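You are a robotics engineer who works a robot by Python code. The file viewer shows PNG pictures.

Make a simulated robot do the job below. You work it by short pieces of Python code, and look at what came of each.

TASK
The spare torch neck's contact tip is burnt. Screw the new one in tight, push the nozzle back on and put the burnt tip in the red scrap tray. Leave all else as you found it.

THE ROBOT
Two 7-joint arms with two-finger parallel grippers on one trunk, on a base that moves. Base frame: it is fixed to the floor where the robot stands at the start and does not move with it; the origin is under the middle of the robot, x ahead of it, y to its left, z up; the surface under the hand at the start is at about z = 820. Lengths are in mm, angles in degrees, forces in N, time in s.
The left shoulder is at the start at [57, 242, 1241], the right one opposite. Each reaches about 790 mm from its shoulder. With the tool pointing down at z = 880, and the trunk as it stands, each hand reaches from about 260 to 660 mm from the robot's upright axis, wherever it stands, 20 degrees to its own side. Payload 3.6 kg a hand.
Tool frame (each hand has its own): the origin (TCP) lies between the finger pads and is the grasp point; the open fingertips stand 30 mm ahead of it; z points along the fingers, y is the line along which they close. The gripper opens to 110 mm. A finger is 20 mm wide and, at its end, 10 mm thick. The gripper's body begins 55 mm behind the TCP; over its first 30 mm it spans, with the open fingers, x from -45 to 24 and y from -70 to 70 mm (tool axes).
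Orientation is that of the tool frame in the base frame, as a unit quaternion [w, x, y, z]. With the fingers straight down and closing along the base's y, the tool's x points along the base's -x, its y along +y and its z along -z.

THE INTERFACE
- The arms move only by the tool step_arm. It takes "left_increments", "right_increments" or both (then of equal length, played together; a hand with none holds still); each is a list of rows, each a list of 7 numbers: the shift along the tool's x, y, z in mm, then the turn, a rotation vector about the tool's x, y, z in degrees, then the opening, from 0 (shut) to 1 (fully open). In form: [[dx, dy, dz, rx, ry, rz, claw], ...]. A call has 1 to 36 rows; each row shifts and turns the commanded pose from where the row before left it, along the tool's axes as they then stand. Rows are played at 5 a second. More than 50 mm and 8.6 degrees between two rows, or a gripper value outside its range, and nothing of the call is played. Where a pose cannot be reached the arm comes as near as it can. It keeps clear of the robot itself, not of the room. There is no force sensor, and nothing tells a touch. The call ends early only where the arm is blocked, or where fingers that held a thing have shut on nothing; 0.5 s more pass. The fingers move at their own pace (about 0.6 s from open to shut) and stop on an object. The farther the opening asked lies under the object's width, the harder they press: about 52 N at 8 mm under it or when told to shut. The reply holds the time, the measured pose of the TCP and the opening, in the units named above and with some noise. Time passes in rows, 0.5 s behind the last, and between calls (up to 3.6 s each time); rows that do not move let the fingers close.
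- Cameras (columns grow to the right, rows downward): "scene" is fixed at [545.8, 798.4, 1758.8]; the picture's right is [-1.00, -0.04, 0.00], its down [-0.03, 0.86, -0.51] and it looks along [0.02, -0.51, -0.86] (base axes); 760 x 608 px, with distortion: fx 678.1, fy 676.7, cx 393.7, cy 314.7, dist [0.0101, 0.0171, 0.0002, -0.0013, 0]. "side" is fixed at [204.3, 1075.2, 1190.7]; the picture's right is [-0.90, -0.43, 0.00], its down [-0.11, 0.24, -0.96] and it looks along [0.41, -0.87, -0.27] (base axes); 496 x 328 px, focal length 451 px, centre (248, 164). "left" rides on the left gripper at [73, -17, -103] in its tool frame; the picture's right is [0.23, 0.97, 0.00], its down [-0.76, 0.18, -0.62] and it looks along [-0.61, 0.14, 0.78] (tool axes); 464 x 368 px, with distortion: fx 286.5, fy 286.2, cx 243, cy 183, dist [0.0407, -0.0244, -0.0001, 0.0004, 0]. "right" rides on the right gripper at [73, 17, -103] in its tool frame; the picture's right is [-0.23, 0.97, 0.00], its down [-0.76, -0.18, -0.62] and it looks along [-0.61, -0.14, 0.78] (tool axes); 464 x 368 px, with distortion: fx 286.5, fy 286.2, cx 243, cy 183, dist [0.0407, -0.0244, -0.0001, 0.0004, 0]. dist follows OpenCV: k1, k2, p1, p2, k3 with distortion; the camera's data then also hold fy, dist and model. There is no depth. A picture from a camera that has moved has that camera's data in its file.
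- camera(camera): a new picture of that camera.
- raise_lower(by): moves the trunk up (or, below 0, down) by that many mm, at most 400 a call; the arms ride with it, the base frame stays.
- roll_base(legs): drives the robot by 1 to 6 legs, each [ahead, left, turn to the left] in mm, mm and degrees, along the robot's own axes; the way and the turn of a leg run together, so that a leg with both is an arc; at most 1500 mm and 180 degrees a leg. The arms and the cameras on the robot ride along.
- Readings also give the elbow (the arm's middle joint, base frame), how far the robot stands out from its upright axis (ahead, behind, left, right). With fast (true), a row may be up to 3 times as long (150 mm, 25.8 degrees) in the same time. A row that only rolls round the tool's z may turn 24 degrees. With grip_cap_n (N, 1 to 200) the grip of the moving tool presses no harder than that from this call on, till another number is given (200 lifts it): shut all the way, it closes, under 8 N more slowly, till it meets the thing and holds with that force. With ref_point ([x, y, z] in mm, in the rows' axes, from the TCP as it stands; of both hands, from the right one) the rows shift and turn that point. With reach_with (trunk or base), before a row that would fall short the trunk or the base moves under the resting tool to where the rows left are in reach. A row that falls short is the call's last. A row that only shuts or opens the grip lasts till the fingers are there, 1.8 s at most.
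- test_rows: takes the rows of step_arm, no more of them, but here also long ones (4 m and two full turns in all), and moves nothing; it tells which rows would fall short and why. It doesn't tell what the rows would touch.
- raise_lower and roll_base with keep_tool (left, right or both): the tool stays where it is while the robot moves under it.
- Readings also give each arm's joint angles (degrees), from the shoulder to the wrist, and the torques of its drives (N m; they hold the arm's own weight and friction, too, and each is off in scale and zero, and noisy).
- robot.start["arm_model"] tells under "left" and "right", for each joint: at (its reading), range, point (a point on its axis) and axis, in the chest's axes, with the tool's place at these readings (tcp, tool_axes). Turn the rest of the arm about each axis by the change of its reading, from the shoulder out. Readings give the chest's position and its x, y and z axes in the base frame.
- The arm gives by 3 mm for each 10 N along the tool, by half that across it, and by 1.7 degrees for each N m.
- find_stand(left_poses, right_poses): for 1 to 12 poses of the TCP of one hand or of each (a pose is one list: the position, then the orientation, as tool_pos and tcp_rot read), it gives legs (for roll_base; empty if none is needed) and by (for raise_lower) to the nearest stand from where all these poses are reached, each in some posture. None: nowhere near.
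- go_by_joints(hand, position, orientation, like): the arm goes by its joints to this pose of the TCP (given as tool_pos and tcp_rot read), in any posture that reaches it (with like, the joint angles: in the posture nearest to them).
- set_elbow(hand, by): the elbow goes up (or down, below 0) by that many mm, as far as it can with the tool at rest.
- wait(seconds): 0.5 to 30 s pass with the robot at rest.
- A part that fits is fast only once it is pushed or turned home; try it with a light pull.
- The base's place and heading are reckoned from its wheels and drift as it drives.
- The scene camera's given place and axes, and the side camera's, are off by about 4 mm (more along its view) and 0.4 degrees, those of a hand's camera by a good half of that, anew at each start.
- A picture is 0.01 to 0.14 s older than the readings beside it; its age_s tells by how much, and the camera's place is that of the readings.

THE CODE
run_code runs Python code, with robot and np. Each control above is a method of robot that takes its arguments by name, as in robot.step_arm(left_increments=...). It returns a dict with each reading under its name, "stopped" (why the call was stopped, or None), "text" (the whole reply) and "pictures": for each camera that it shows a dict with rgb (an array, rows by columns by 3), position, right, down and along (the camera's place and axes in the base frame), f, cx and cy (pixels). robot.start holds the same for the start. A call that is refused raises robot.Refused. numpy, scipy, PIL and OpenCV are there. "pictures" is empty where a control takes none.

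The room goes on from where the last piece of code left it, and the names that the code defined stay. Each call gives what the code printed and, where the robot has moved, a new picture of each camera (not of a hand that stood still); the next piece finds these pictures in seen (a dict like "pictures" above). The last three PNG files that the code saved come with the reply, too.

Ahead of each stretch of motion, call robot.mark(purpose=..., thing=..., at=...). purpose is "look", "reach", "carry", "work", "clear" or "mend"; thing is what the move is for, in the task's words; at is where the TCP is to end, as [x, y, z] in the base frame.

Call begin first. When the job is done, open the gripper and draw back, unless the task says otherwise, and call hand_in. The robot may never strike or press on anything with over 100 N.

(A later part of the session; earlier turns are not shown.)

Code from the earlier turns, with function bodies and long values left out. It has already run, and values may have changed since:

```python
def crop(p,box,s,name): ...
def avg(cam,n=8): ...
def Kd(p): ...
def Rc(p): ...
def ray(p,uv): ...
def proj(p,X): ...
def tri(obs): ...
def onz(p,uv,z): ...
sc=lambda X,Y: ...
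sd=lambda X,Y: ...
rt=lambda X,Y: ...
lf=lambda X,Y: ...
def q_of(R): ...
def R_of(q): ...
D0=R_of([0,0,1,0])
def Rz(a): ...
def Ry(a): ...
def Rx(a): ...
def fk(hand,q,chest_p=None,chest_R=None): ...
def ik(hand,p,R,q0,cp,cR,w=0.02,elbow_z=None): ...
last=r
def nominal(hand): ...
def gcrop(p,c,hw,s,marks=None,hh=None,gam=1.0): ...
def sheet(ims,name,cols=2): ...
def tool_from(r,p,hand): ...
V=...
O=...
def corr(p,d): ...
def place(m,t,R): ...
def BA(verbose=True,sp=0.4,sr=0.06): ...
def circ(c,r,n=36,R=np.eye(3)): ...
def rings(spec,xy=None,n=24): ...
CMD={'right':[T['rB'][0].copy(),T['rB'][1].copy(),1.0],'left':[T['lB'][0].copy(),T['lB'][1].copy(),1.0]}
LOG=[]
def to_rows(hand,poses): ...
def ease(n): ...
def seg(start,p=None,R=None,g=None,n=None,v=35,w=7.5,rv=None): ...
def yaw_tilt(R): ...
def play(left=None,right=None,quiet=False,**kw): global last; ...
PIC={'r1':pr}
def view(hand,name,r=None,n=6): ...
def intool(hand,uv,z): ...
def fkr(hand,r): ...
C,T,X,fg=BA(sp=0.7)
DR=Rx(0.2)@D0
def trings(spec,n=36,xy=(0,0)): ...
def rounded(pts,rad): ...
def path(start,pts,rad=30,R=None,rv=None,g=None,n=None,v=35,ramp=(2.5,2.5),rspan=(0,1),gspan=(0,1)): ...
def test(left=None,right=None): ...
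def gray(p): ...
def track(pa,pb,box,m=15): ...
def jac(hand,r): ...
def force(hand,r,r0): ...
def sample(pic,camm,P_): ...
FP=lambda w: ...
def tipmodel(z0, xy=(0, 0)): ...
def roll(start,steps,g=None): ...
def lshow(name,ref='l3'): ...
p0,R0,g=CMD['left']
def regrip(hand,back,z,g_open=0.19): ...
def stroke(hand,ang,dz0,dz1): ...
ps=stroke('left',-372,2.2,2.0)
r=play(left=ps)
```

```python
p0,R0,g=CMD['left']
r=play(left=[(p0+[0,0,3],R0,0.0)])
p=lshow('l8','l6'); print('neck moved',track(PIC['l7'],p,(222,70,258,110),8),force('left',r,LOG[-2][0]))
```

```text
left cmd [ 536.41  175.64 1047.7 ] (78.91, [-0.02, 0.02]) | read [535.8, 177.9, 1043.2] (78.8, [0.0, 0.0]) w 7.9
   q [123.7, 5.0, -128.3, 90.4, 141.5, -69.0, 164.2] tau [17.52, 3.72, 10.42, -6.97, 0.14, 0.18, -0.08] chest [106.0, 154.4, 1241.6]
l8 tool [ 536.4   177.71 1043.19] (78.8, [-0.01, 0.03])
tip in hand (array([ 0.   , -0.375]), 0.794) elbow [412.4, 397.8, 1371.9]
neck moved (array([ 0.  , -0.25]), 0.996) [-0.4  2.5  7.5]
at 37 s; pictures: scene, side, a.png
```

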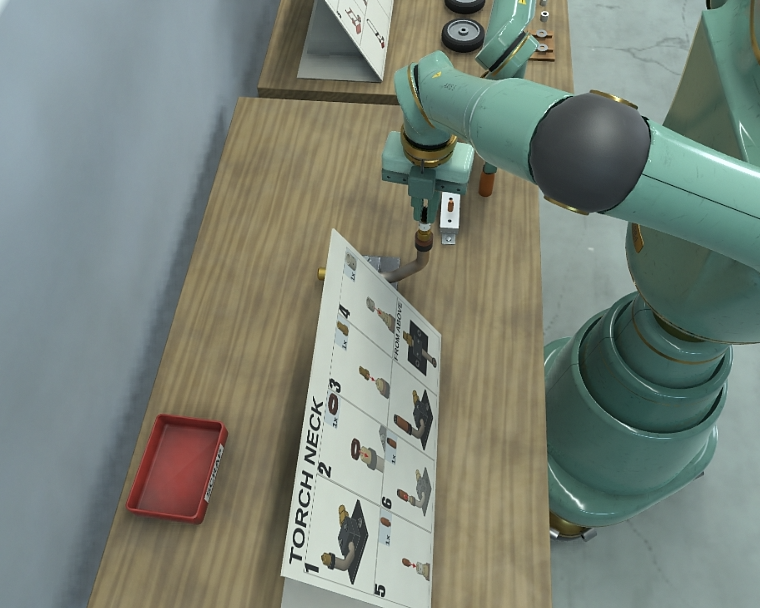

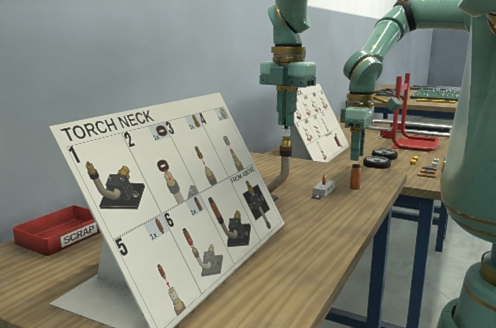

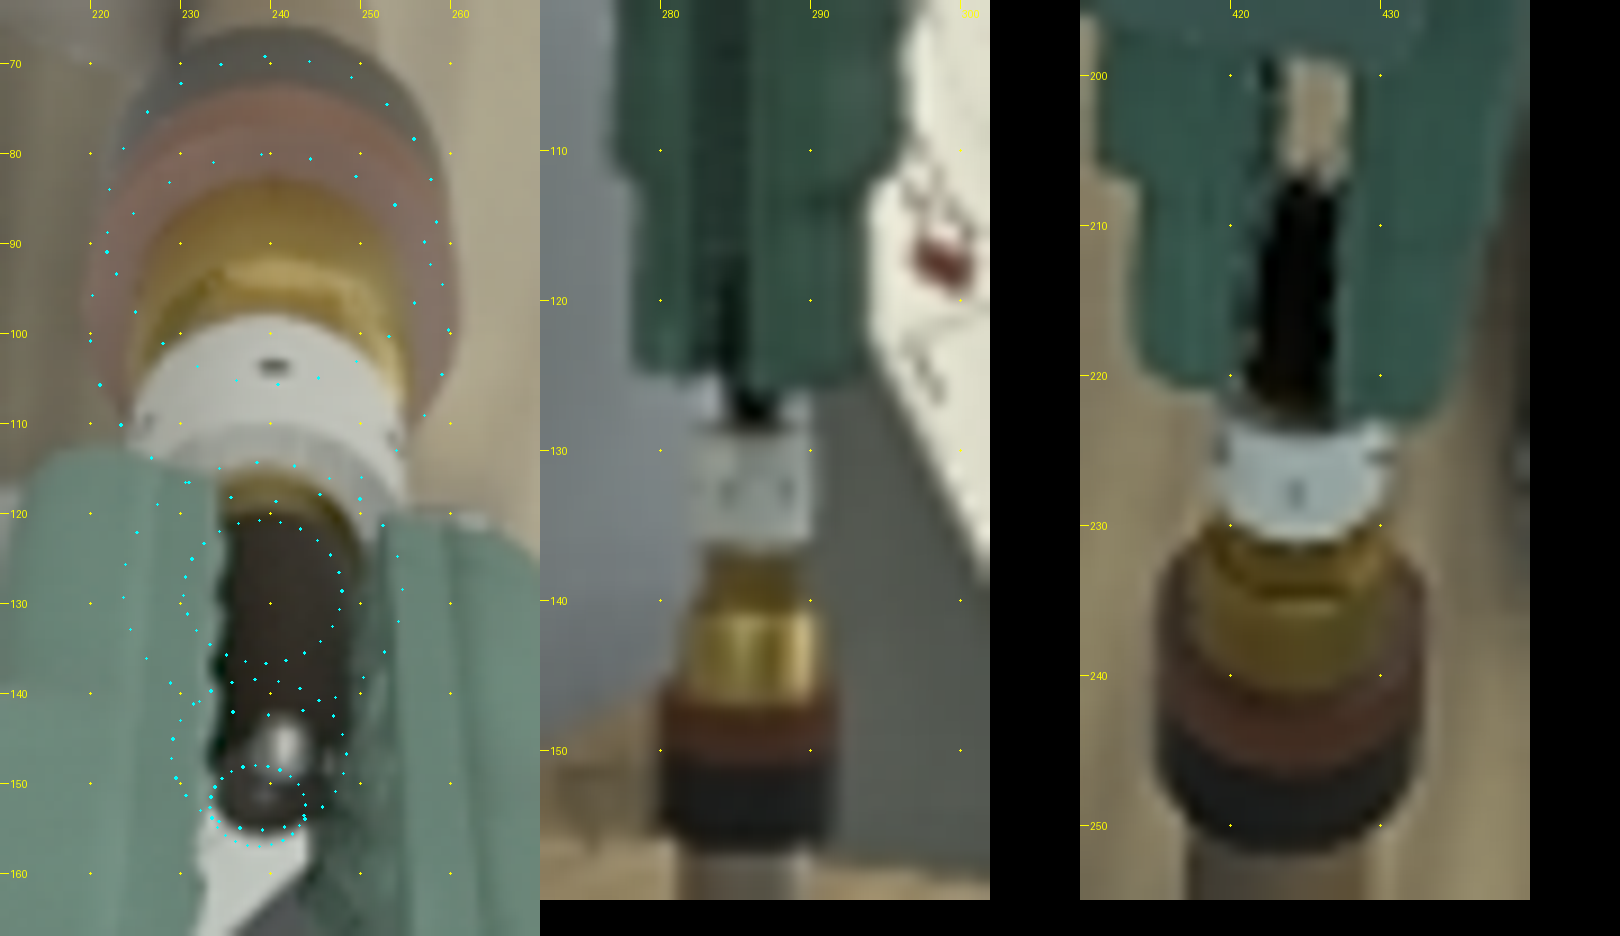

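```python
ps=regrip('left',368,1041.3)
ps=[(q+[-0.2,-0.6,0],R_,g_) for q,R_,g_ in ps]
r=play(left=ps)
p,cam=view('left','l9')
print('tip in hand',track(PIC['l3'],p,(233,140,248,160),6))
ps=stroke('left',-368,4.5,1.5)
ps=[(q+[0,0.6,0],R_,g_) for q,R_,g_ in ps]
if not r['stopped'] and r['left_width']>6:
    r=play(left=ps)
    p=lshow('l10','l9'); print('neck moved',track(PIC['l9'],p,(222,70,258,102),8))
```

```text
left cmd [ 536.21  175.04 1041.3 ] (70.91, [-0.02, 0.02]) | read [535.7, 176.0, 1042.3] (70.62, [0.0, 0.0]) w 8.2
   q [74.2, 10.1, -62.9, 90.2, 124.7, -144.9, -161.1] tau [12.05, -3.0, 6.44, 3.73, 0.27, 0.41, 0.02] chest [105.5, 154.9, 1242.2]
l9 tool [ 535.42  176.4  1042.04] (70.62, [0.04, -0.05])
tip in hand (array([0.125, 0.5  ]), 0.849)
left cmd [ 536.21  175.64 1047.3 ] (78.91, [-0.02, 0.02]) | read [535.9, 176.4, 1043.3] (79.13, [-0.34, -0.13]) w 8.2
   q [124.6, 4.1, -130.0, 90.0, 143.4, -67.4, 162.4] tau [16.73, 3.6, 9.07, -7.57, 0.04, 0.01, 0.0] chest [105.0, 154.5, 1242.4]
l10 tool [ 535.64  176.18 1042.58] (79.12, [-0.31, -0.16])
tip in hand (array([ 0.125, -0.125]), 0.932) elbow [408.3, 393.8, 1375.1]
neck moved (array([-0.125, -0.875]), 0.931)
at 46 s; pictures: scene, side, a.png
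```

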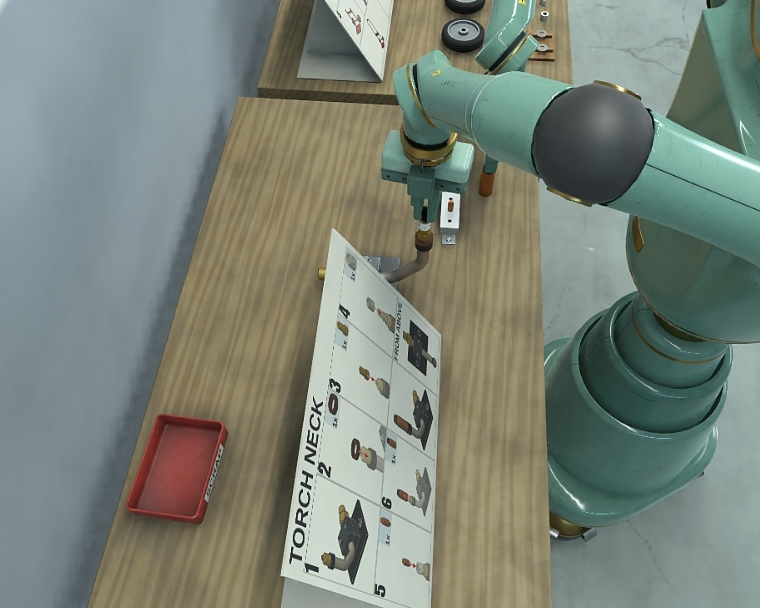

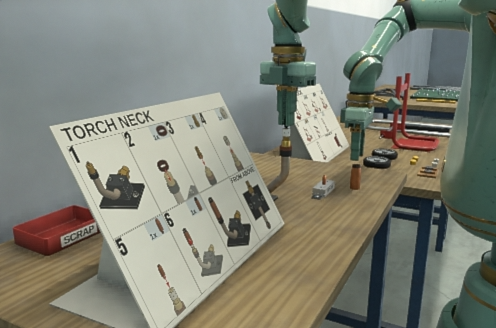

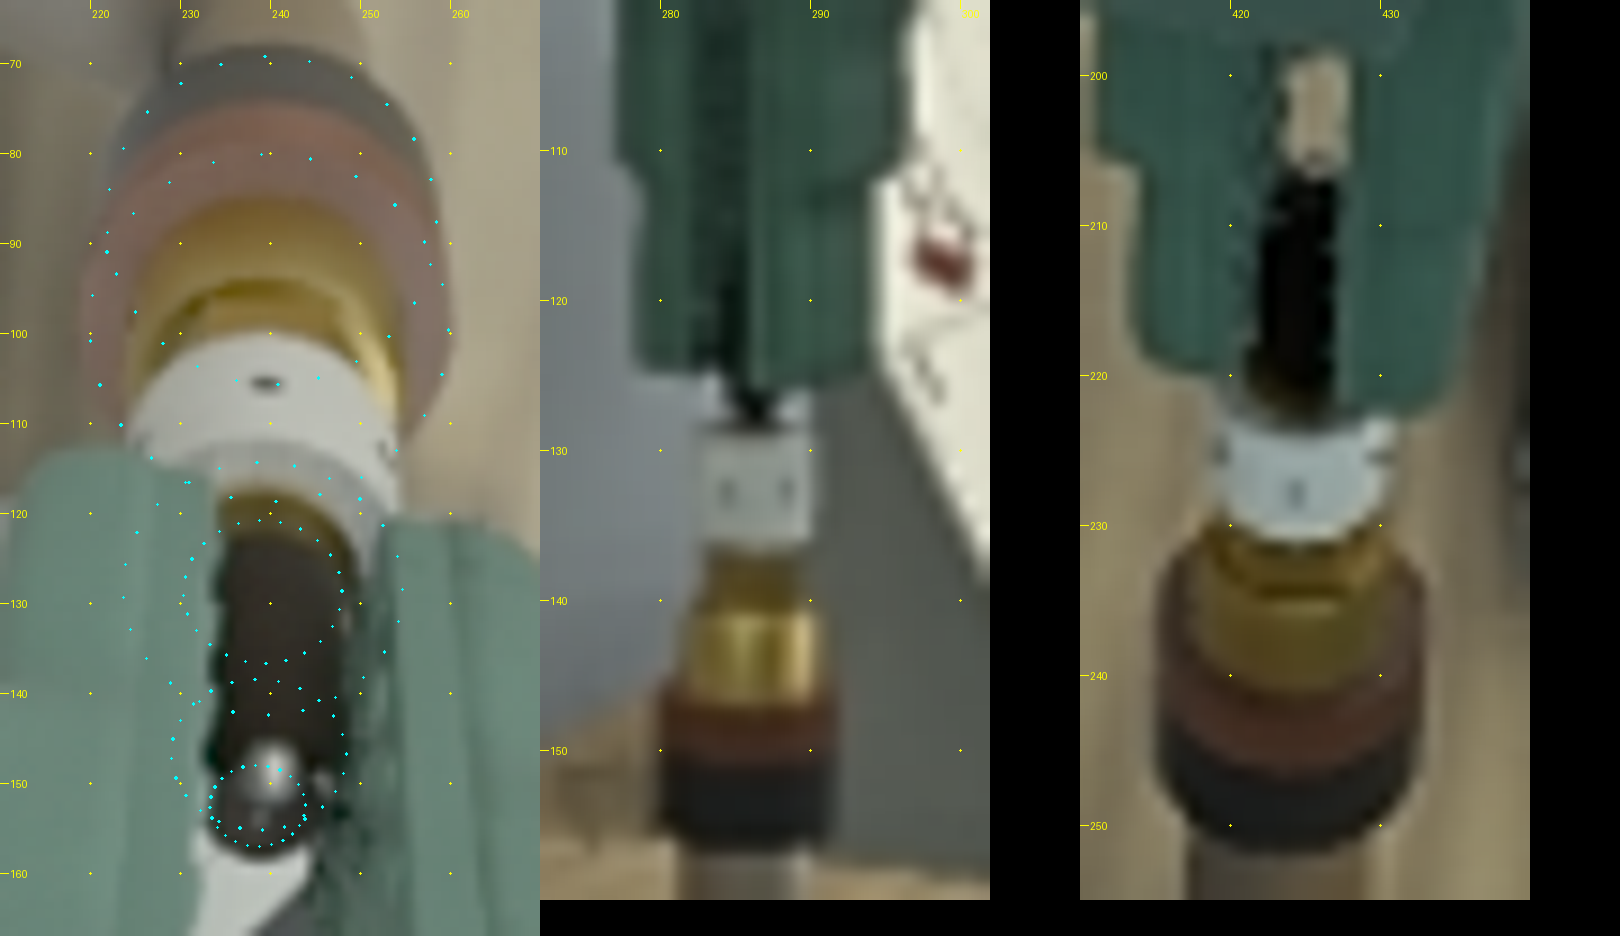

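```python
def uncycle(z,n0,n1):
    ps=regrip('left',368,z)
    ps=[(q+[0,-0.6,0],R_,g_) for q,R_,g_ in ps]
    r=play(left=ps)
    p,cam=view('left',n0)
    print('tip in hand',track(PIC['l3'],p,(233,140,248,160),6))
    ps=stroke('left',-368,4.5,1.5)
    ps=[(q+[0,0.6,0],R_,g_) for q,R_,g_ in ps]
    if not r['stopped'] and r['left_width']>6:
        r=play(left=ps)
        p=lshow(n1,n0); print('neck moved',track(PIC[n0],p,(222,70,258,102),8))
uncycle(1042.3,'l11','l12')
```

```text
left cmd [ 536.21  175.04 1042.3 ] (70.91, [-0.02, 0.02]) | read [535.7, 176.6, 1043.0] (70.62, [-0.12, -0.23]) w 8.4
   q [75.2, 10.6, -64.1, 90.2, 124.6, -143.0, -162.1] tau [12.17, -2.99, 7.03, 3.7, 0.23, 0.39, 0.02] chest [105.1, 155.6, 1242.4]
l11 tool [ 535.46  177.01 1042.51] (70.61, [-0.06, -0.22])
tip in hand (array([-0.25 ,  0.375]), 0.881)
left cmd [ 536.21  175.64 1048.3 ] (78.91, [-0.02, 0.02]) | read [535.5, 177.3, 1049.1] (79.13, [-0.09, -0.07]) w 8.4
   q [124.3, 5.0, -128.4, 90.2, 142.7, -69.2, 163.7] tau [11.49, 1.87, 6.63, -4.37, 0.03, 0.13, -0.04] chest [105.0, 155.2, 1242.5]
l12 tool [ 535.52  176.7  1048.94] (79.1, [-0.04, -0.12])
tip in hand (array([-0.125,  0.   ]), 0.804) elbow [407.5, 400.0, 1374.3]
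neck moved (array([-1.375, -3.875]), 0.915)
at 54 s; pictures: scene, left, side, a.png
```

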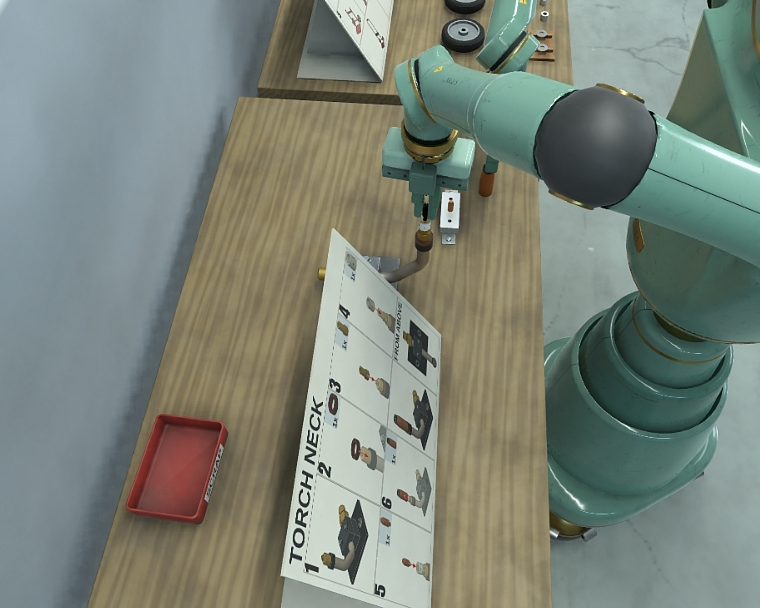

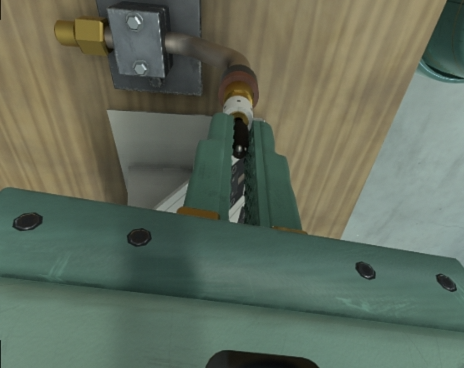

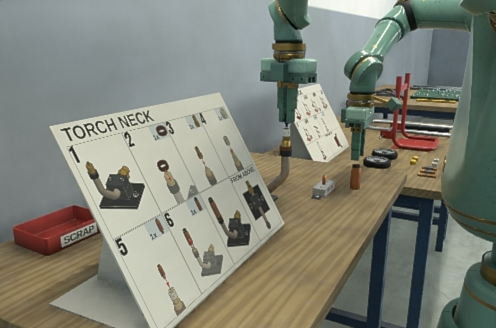

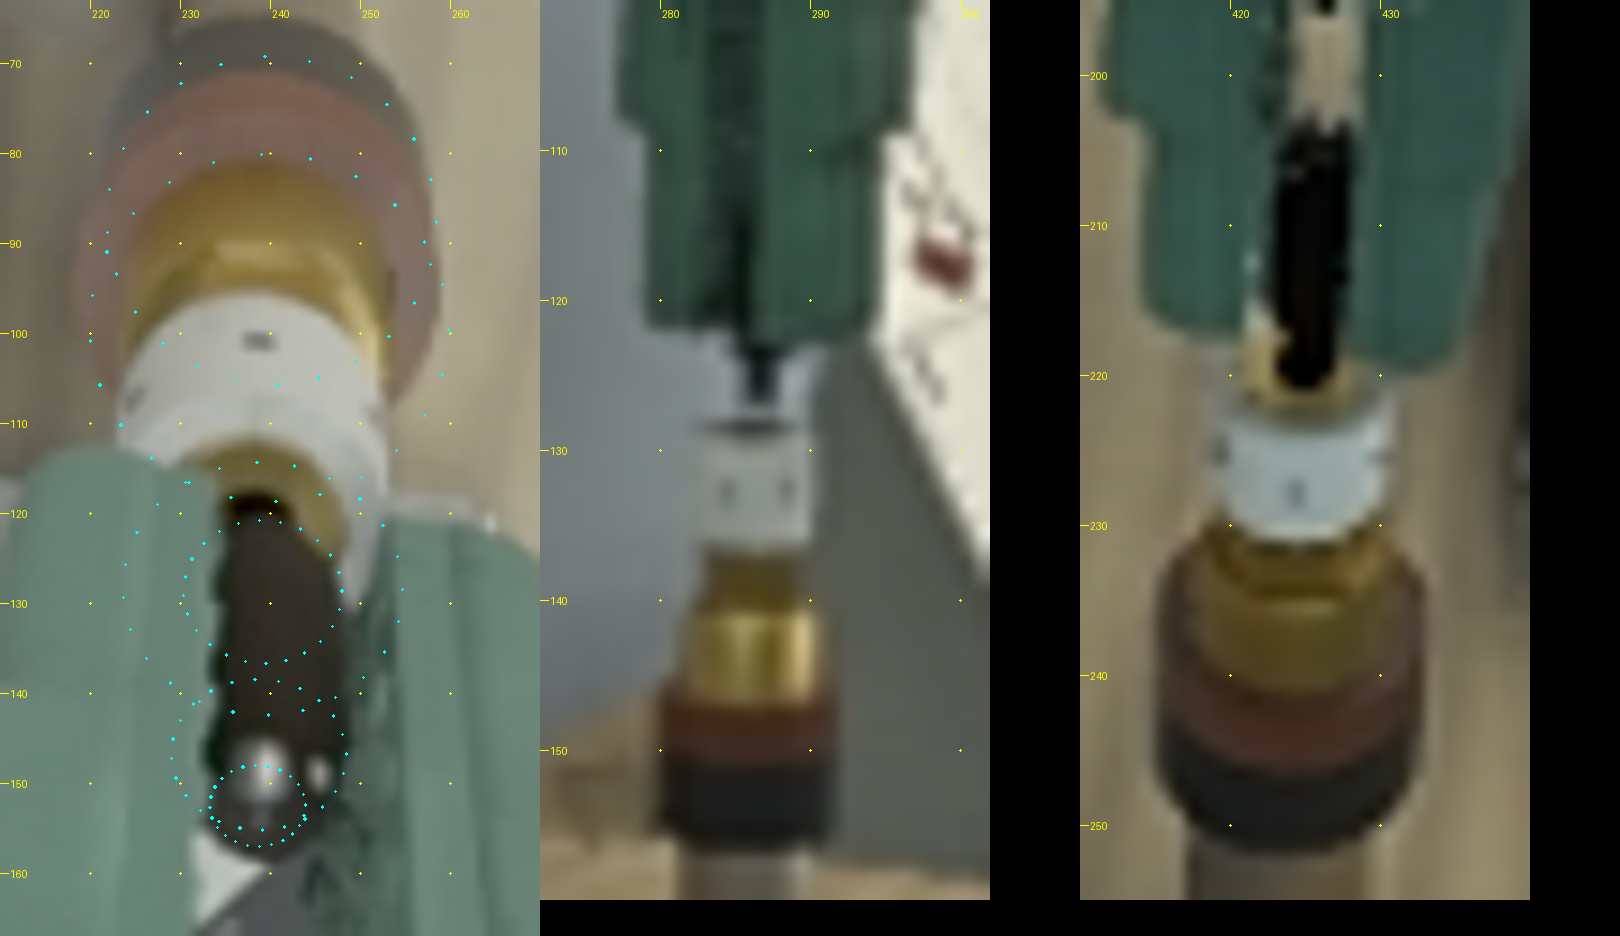

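```python
robot.mark(purpose='carry',thing='burnt tip',at=[440,490,1170])
psl=path(CMD['left'],[[536,176,1100],[440,490,1170]],rad=35,rv=[0,0,59],v=38,ramp=(3,2.5))
test(left=psl)
r=play(left=psl); print(r['left_elbow'])
SD0=avg('side',12); SC0=avg('scene',12)
robot.mark(purpose='reach',thing='new tip',at=[490,18,874])
psr=path(CMD['right'],[[484,12,928],[490.3,18.3,903]],rad=25,g=0.2,v=28,gspan=(0.3,1))
r=play(right=psr)
p,cam=view('right','r9'); print(fkr('right',r))
HX=[X[k] for k in ('hole+','hole-','c++','c-+','c+-','c--','screw+','tiptop')]
gcrop(p,(245,105),100,7,np.vstack([proj(cam,HX),proj(C['right'],FP(r['right_width']/2))]),hh=60).save('a.png')
sheet([gcrop(SD0,(287,135),15,18,hh=22),gcrop(SC0,(425,228),15,18,hh=22)],'b.png')
```

```text
every row is in reach
left cmd [ 440.  490. 1170.] (19.91, [-0.02, 0.02]) | read [436.8, 493.7, 1169.1] (19.7, [0.04, -0.23]) w 8.4
   q [145.0, 70.4, -123.0, 120.7, 148.6, -115.6, 104.7] tau [6.52, -8.58, 7.36, -3.3, 0.09, 0.18, 0.0] chest [104.3, 154.4, 1242.1]
[219.8, 681.4, 1323.8]
right cmd [490.3  18.3 903. ] (0.0, [0.0, 0.2]) | read [489.3, 19.1, 902.8] (-0.11, [-0.11, 0.0]) w 23.7
   q [97.9, 29.6, -120.6, 105.8, -116.5, 71.7, -122.5] tau [15.13, -0.44, 6.73, -1.28, 0.01, 0.06, -0.12] chest [104.5, 154.2, 1242.1]
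r9 tool [489.83  18.81 903.19] (-0.12, [-0.12, 0.11])
(array([489.99,  19.62, 903.48]), (0.0, [-0.15, 0.18]))
at 59 s; pictures: scene, right, left, side, a.png, b.png
```

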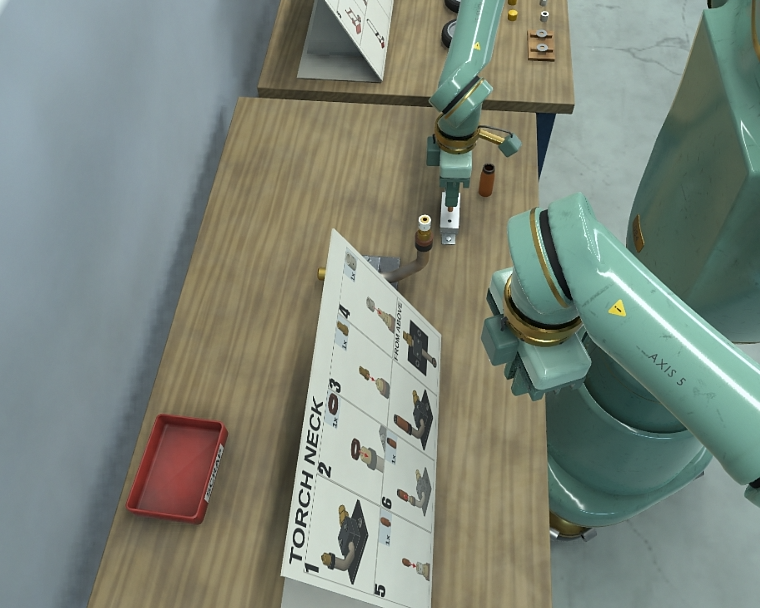

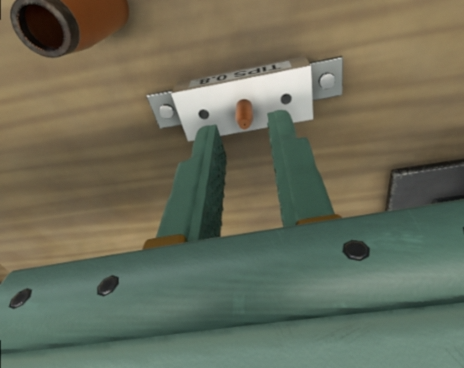

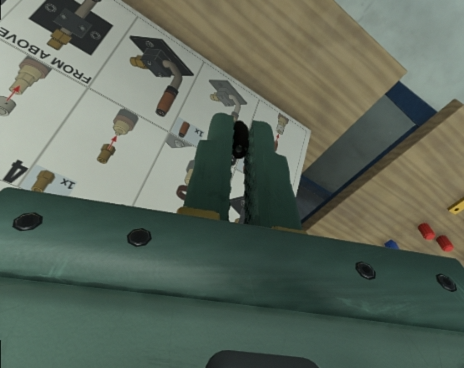

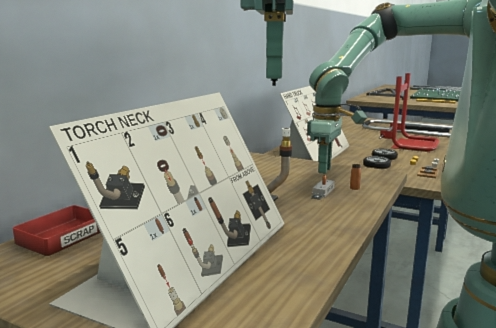

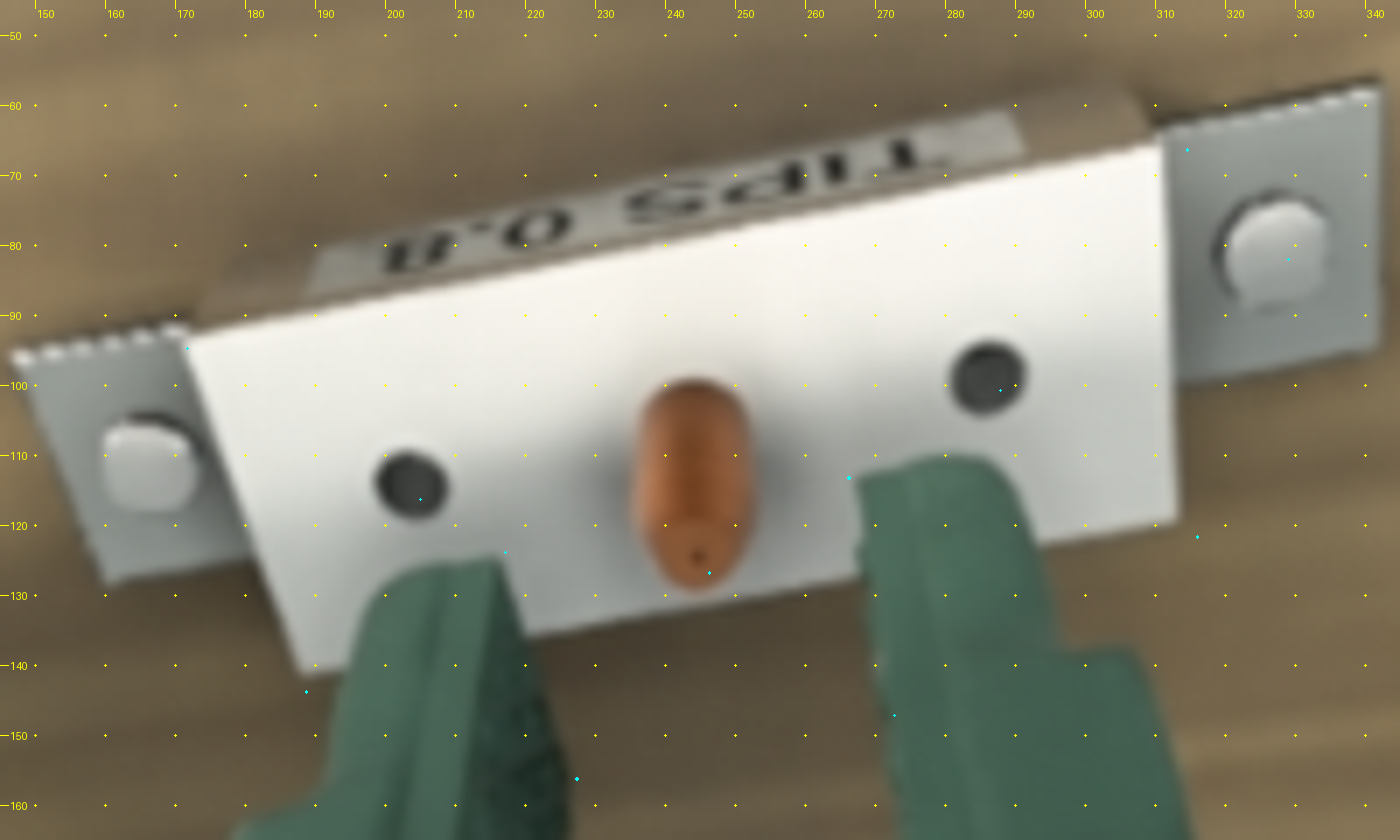

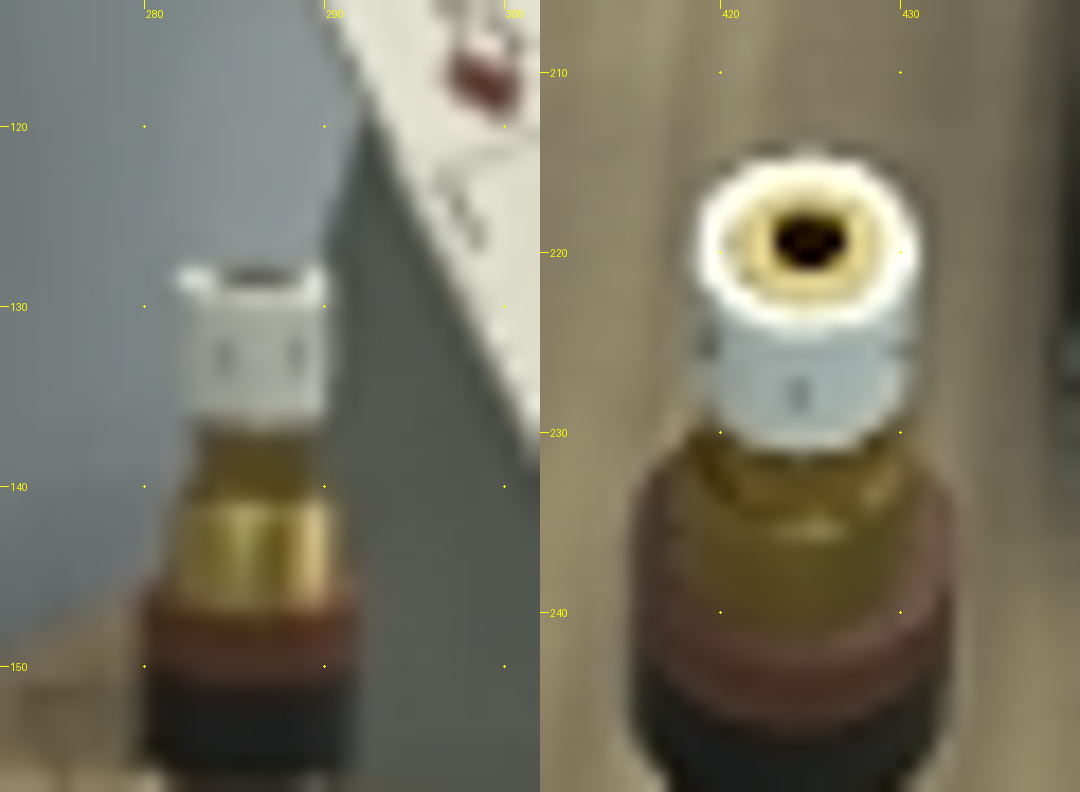

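```python
V['r9']=('right','B',p['t'],p['R'])
for n,uv in {'hole+':(286.0,99.0),'hole-':(203.8,114.2),'c++':(313.4,119.5),'c-+':(310.8,65.5),'c+-':(187.7,141.8),'c--':(170.8,93.6),'screw+':(327.5,81.2),'tiptop':(244.6,124.5)}.items(): O[n]['r9']=uv
O['bore']=dict(sc=(425.0,219.4),sd=(286.5,128.4))
C,T,X,fg=BA(verbose=False,sp=0.8)
t,R=T['r9']; print(t,yaw_tilt(R))
for k in ('tiptop','hole+','hole-','bore','noz'): print(k,X[k].round(2),(R.T@(X[k]-t)).round(2))
print('mid',R.T@((X['hole+']+X['hole-'])/2-t),np.linalg.norm(X['hole+']-X['hole-']),fg)
sd1=avg('side',10); sc1=avg('scene',10)
w=12.2
FB=np.array([t+R@[x,y,29.9] for x in (-9.6,9.6) for y in (-w-10,-w,w,w+10)])
sheet([gcrop(sd1,(324,175),15,18,proj(C['sd'],np.vstack([FB,X['tiptop']])),hh=22),gcrop(sc1,(451,205),15,18,proj(C['sc'],np.vstack([FB,X['tiptop'],X['hole+']])),hh=22)],'b.png')
```

```text
[489.94395114  19.0980508  904.55584579] (-0.11, [-0.12, 0.11])
tiptop [489.93  18.59 862.03] [-0.08 -0.58 42.52]
hole+ [491.06  43.46 838.82] [-1.21 24.24 65.78]
hole- [489.17  -6.44 838.69] [  0.58 -25.66  65.82]
bore [ 535.83  176.51 1004.91] [ -45.36  157.68 -100.16]
noz [ 535.5   175.81 1030.06] [ -44.99  157.03 -125.31]
mid [-0.31053682 -0.70789899 65.79617537] 49.932197746644704 [-0.41664514  0.29133594 -0.0247072 ]
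at 59 s; pictures: b.png
```

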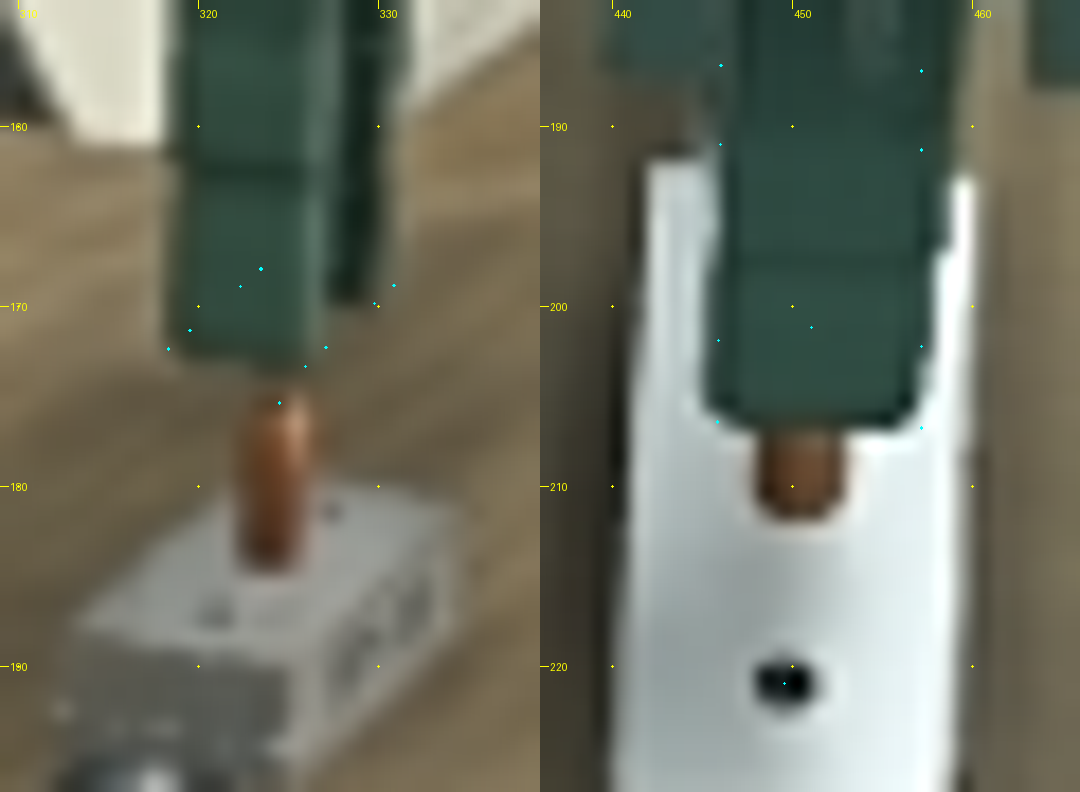

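```python
r=play(right=seg(CMD['right'],[490.6,17.6,872],g=0.16,n=4))
p,cam=view('right','r10'); print(fkr('right',r))
def newtip(z0,xy=(0,0)): return np.vstack([trings([(z0-23.3,2.8),(z0,4.7)],24,xy),[[xy[0],xy[1],z0-23.3]]])
gcrop(p,(245,130),100,7,np.vstack([proj(C['right'],newtip(35)),proj(C['right'],FP(r['right_width']/2))]),hh=60).save('a.png')
```

```text
right cmd [490.6  17.6 872. ] (0.0, [0.0, 0.2]) | read [491.2, 15.7, 872.9] (-0.23, [-0.46, 0.0]) w 16.6
   q [94.1, 28.4, -121.6, 102.4, -118.1, 69.1, -122.0] tau [15.92, 0.08, 6.33, -0.99, 0.04, 0.13, -0.1] chest [104.5, 154.2, 1242.1]
r10 tool [491.12  16.33 873.84] (-0.24, [-0.42, 0.05])
(array([490.94,  18.05, 873.14]), (-0.12, [-0.34, 0.06]))
at 61 s; pictures: scene, right, side, a.png
```

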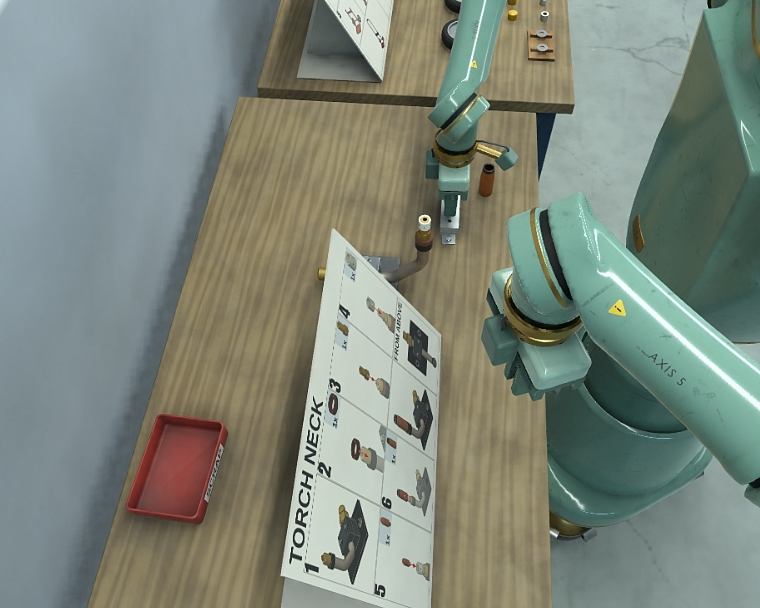

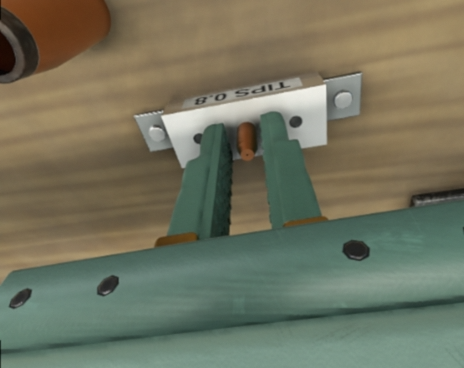

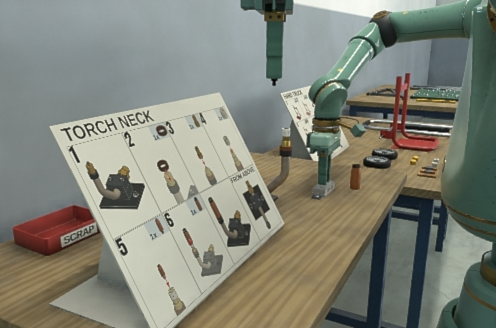

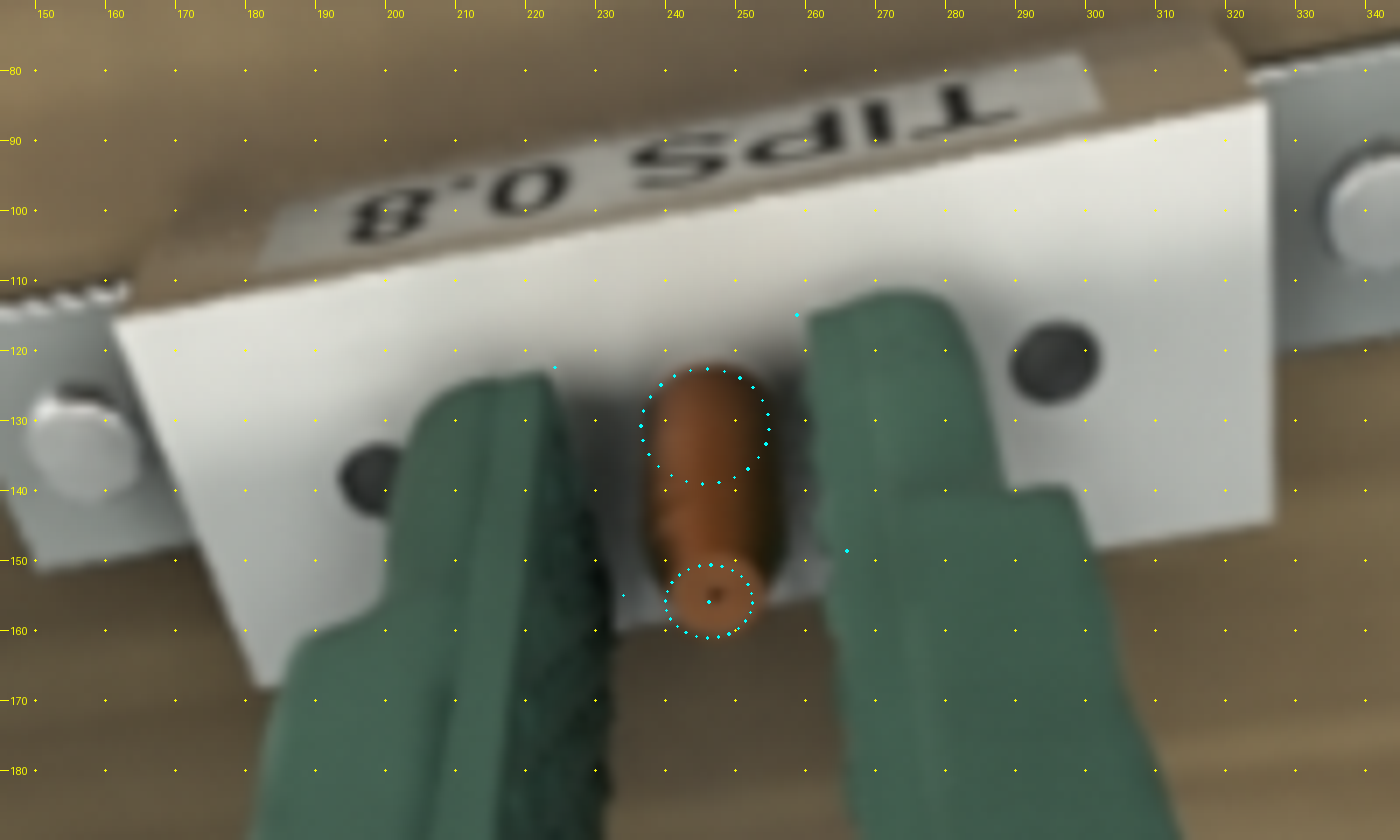

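```python
V['r10']=('right','B',p['t'],p['R'])
for n,uv in {'hole+':(295.7,121.7),'c++':(327.2,144.4),'c-+':(326.1,84.2),'c+-':(181.4,168.7),'c--':(160.9,115.9),'tiptop':(247.1,154.9)}.items(): O[n]['r10']=uv
C,T,X,fg=BA(verbose=False,sp=0.8)
t,R=T['r10']; off=R.T@(X['tiptop']-t); print(off,R.T@((X['hole+']+X['hole-'])/2-t),np.linalg.norm(X['hole+']-X['hole-']))
assert np.abs(off[:2]).max()<1.2
DR2=Ry(-0.2)@DR
p1=CMD['right'][0]+R@[off[0],off[1],0]
r=play(right=[(p1,DR2,0.12),(p1,DR2,0.0)])
p,cam=view('right','r11'); print(fkr('right',r),track(PIC['r10'],p,(284,110,330,150),8))
gcrop(p,(245,135),40,12,np.vstack([proj(C['right'],newtip(35)),proj(C['right'],FP(r['right_width']/2))]),hh=40,gam=.7).save('a.png')
```

```text
[ 0.44788424  0.55629034 11.7692448 ] [ 0.11290298  0.51121213 35.0323671 ] 50.01314267282408
right cmd [490.15  18.16 872.  ] (0.0, [0.2, 0.2]) | read [490.6, 18.4, 872.5] (-0.11, [0.11, -0.0]) w 8.5
   q [94.1, 28.3, -121.7, 102.8, -118.9, 69.0, -121.2] tau [15.9, -0.66, 6.77, -1.06, 0.08, 0.18, -0.09] chest [104.6, 154.2, 1242.1]
r11 tool [490.15  18.04 872.89] (-0.11, [0.1, 0.03])
(array([490.34,  19.05, 872.86]), (-0.02, [0.14, 0.01])) (array([-0.75,  0.75]), 0.88)
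at 61 s; pictures: scene, right, side, a.png
```

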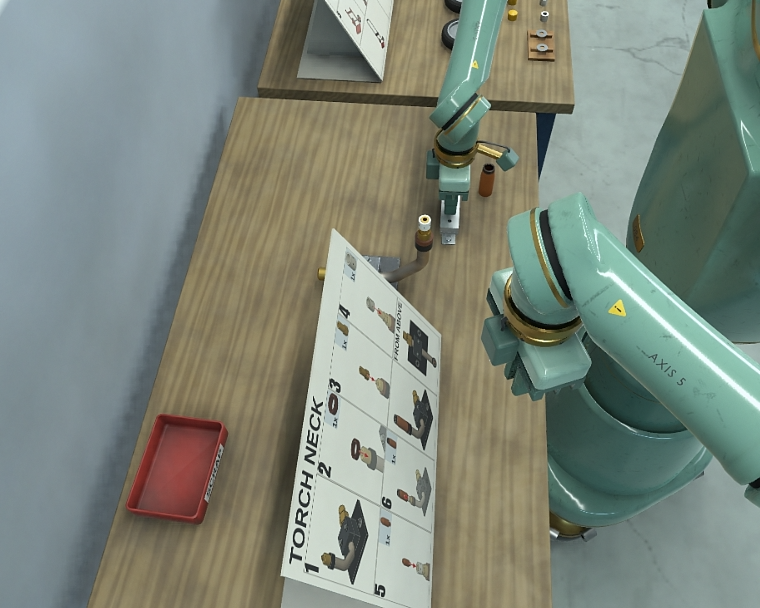

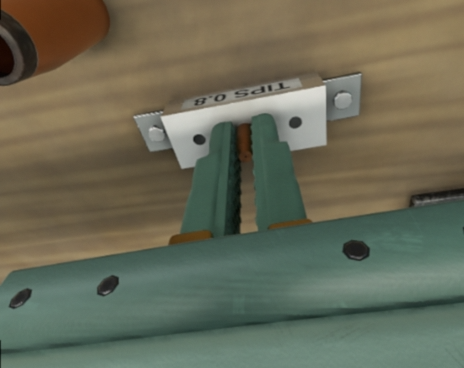

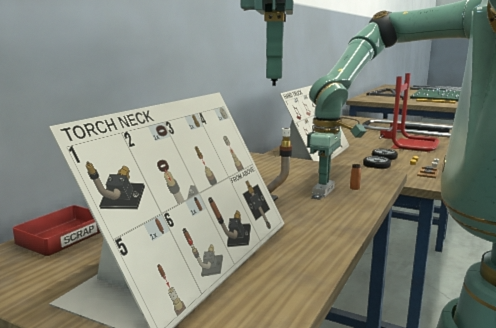

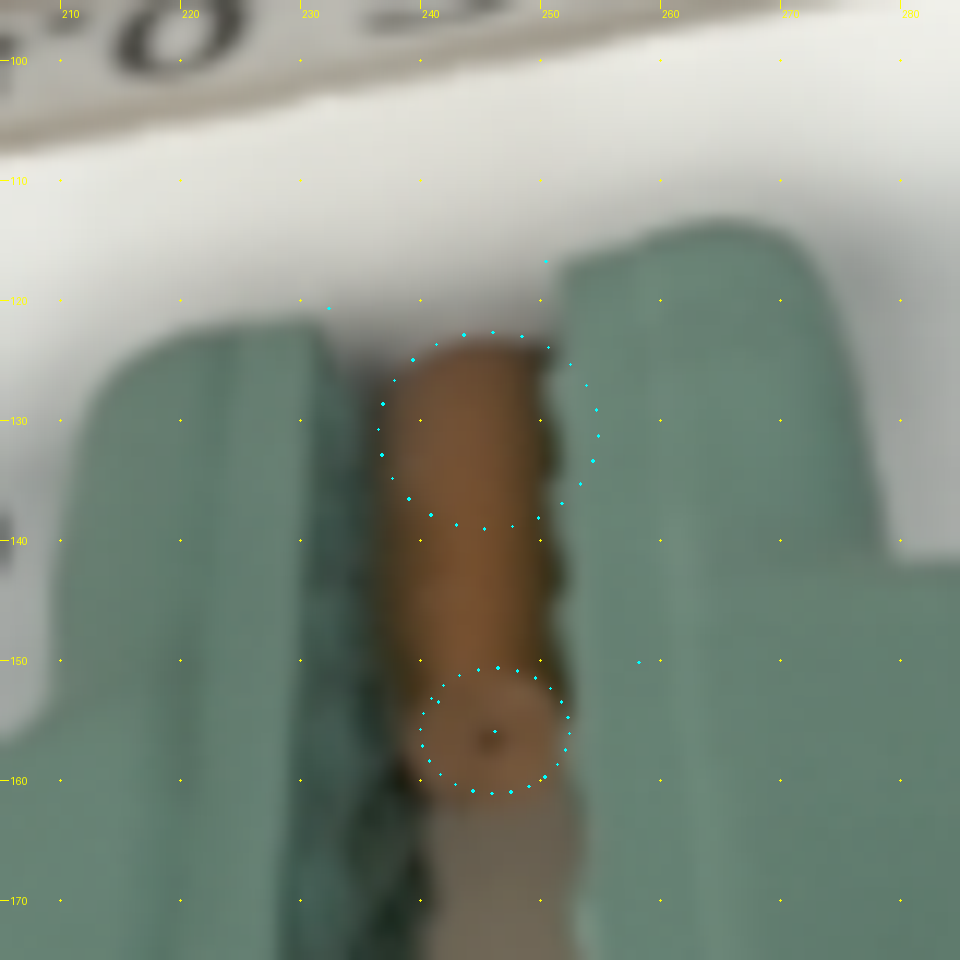

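```python
robot.mark(purpose='carry',thing='new tip',at=[536,176,1044])
p0=CMD['right'][0]
RI=Rx(0.15)@Rz(18)@D0
head=[(p0+[0,0,4],DR2,0.0),(p0+[0,0,15],DR2,0.0)]
ps=head+path(head[-1],[[p0[0],p0[1],950],[515,105,1085],[535.8,175.6,1085],[535.8,175.6,1055]],rad=[50,55,22],R=RI,v=36,ramp=(1,4),rspan=(0.05,0.9))
print(np.array([q[0] for q in ps]).round(0).tolist()); test(right=ps)
r=play(right=ps); print(r['text'].split('joints allow')[1][:50])
def neck(z0,xy=(0,0)): return trings([(z0,3),(z0,6),(z0,8.3),(z0+38.5,12.7)],24,xy)
def rshow(name,z0=None,xy=(0,0)):
    p,cam=view('right',name); print(fkr('right',last))
    z0=z0 or p['t'][2]-1005
    print('tip in hand',track(PIC['r11'],p,(239,148,253,163),6))
    sd1=avg('side',10); sc1=avg('scene'); PIC[name+'sd']=sd1; PIC[name+'sc']=sc1
    sheet([gcrop(p,(245,115),28,10,proj(C['right'],neck(z0,xy)),hh=52,gam=.7),gcrop(sd1,(287,128),13,20,hh=24),gcrop(sc1,(425,220),13,20,hh=24)],'a.png',3)
    return p
p=rshow('r12')
```

```text
[[490.0, 18.0, 876.0], [490.0, 18.0, 887.0], [490.0, 18.0, 903.0], [491.0, 22.0, 936.0], [494.0, 32.0, 967.0], [498.0, 47.0, 995.0], [503.0, 65.0, 1022.0], [509.0, 82.0, 1049.0], [515.0, 106.0, 1070.0], [524.0, 135.0, 1083.0], [532.0, 162.0, 1085.0], [536.0, 175.0, 1071.0], [536.0, 176.0, 1059.0], [536.0, 176.0, 1055.0]]
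every row is in reach
right cmd [ 535.8  175.6 1055. ] (18.0, [0.0, 0.15]) | read [536.6, 175.9, 1054.7] (18.06, [-0.32, -0.17]) w 8.5
   q [111.2, 4.1, -109.8, 82.3, -97.4, 88.7, -151.4] tau [17.55, 0.88, 6.67, -3.32, 0.12, 0.22, -0.16] chest [104.6, 154.4, 1242.1]
 a turn about the tool's z of: [330.0, -20.0]
trun
r12 tool [ 536.44  175.95 1054.89] (18.05, [-0.44, -0.13])
(array([ 535.81,  177.14, 1054.65]), (18.22, [-0.34, -0.11]))
tip in hand (array([-0.125, -0.75 ]), 0.85)
at 65 s; pictures: scene, right, side, a.png
```

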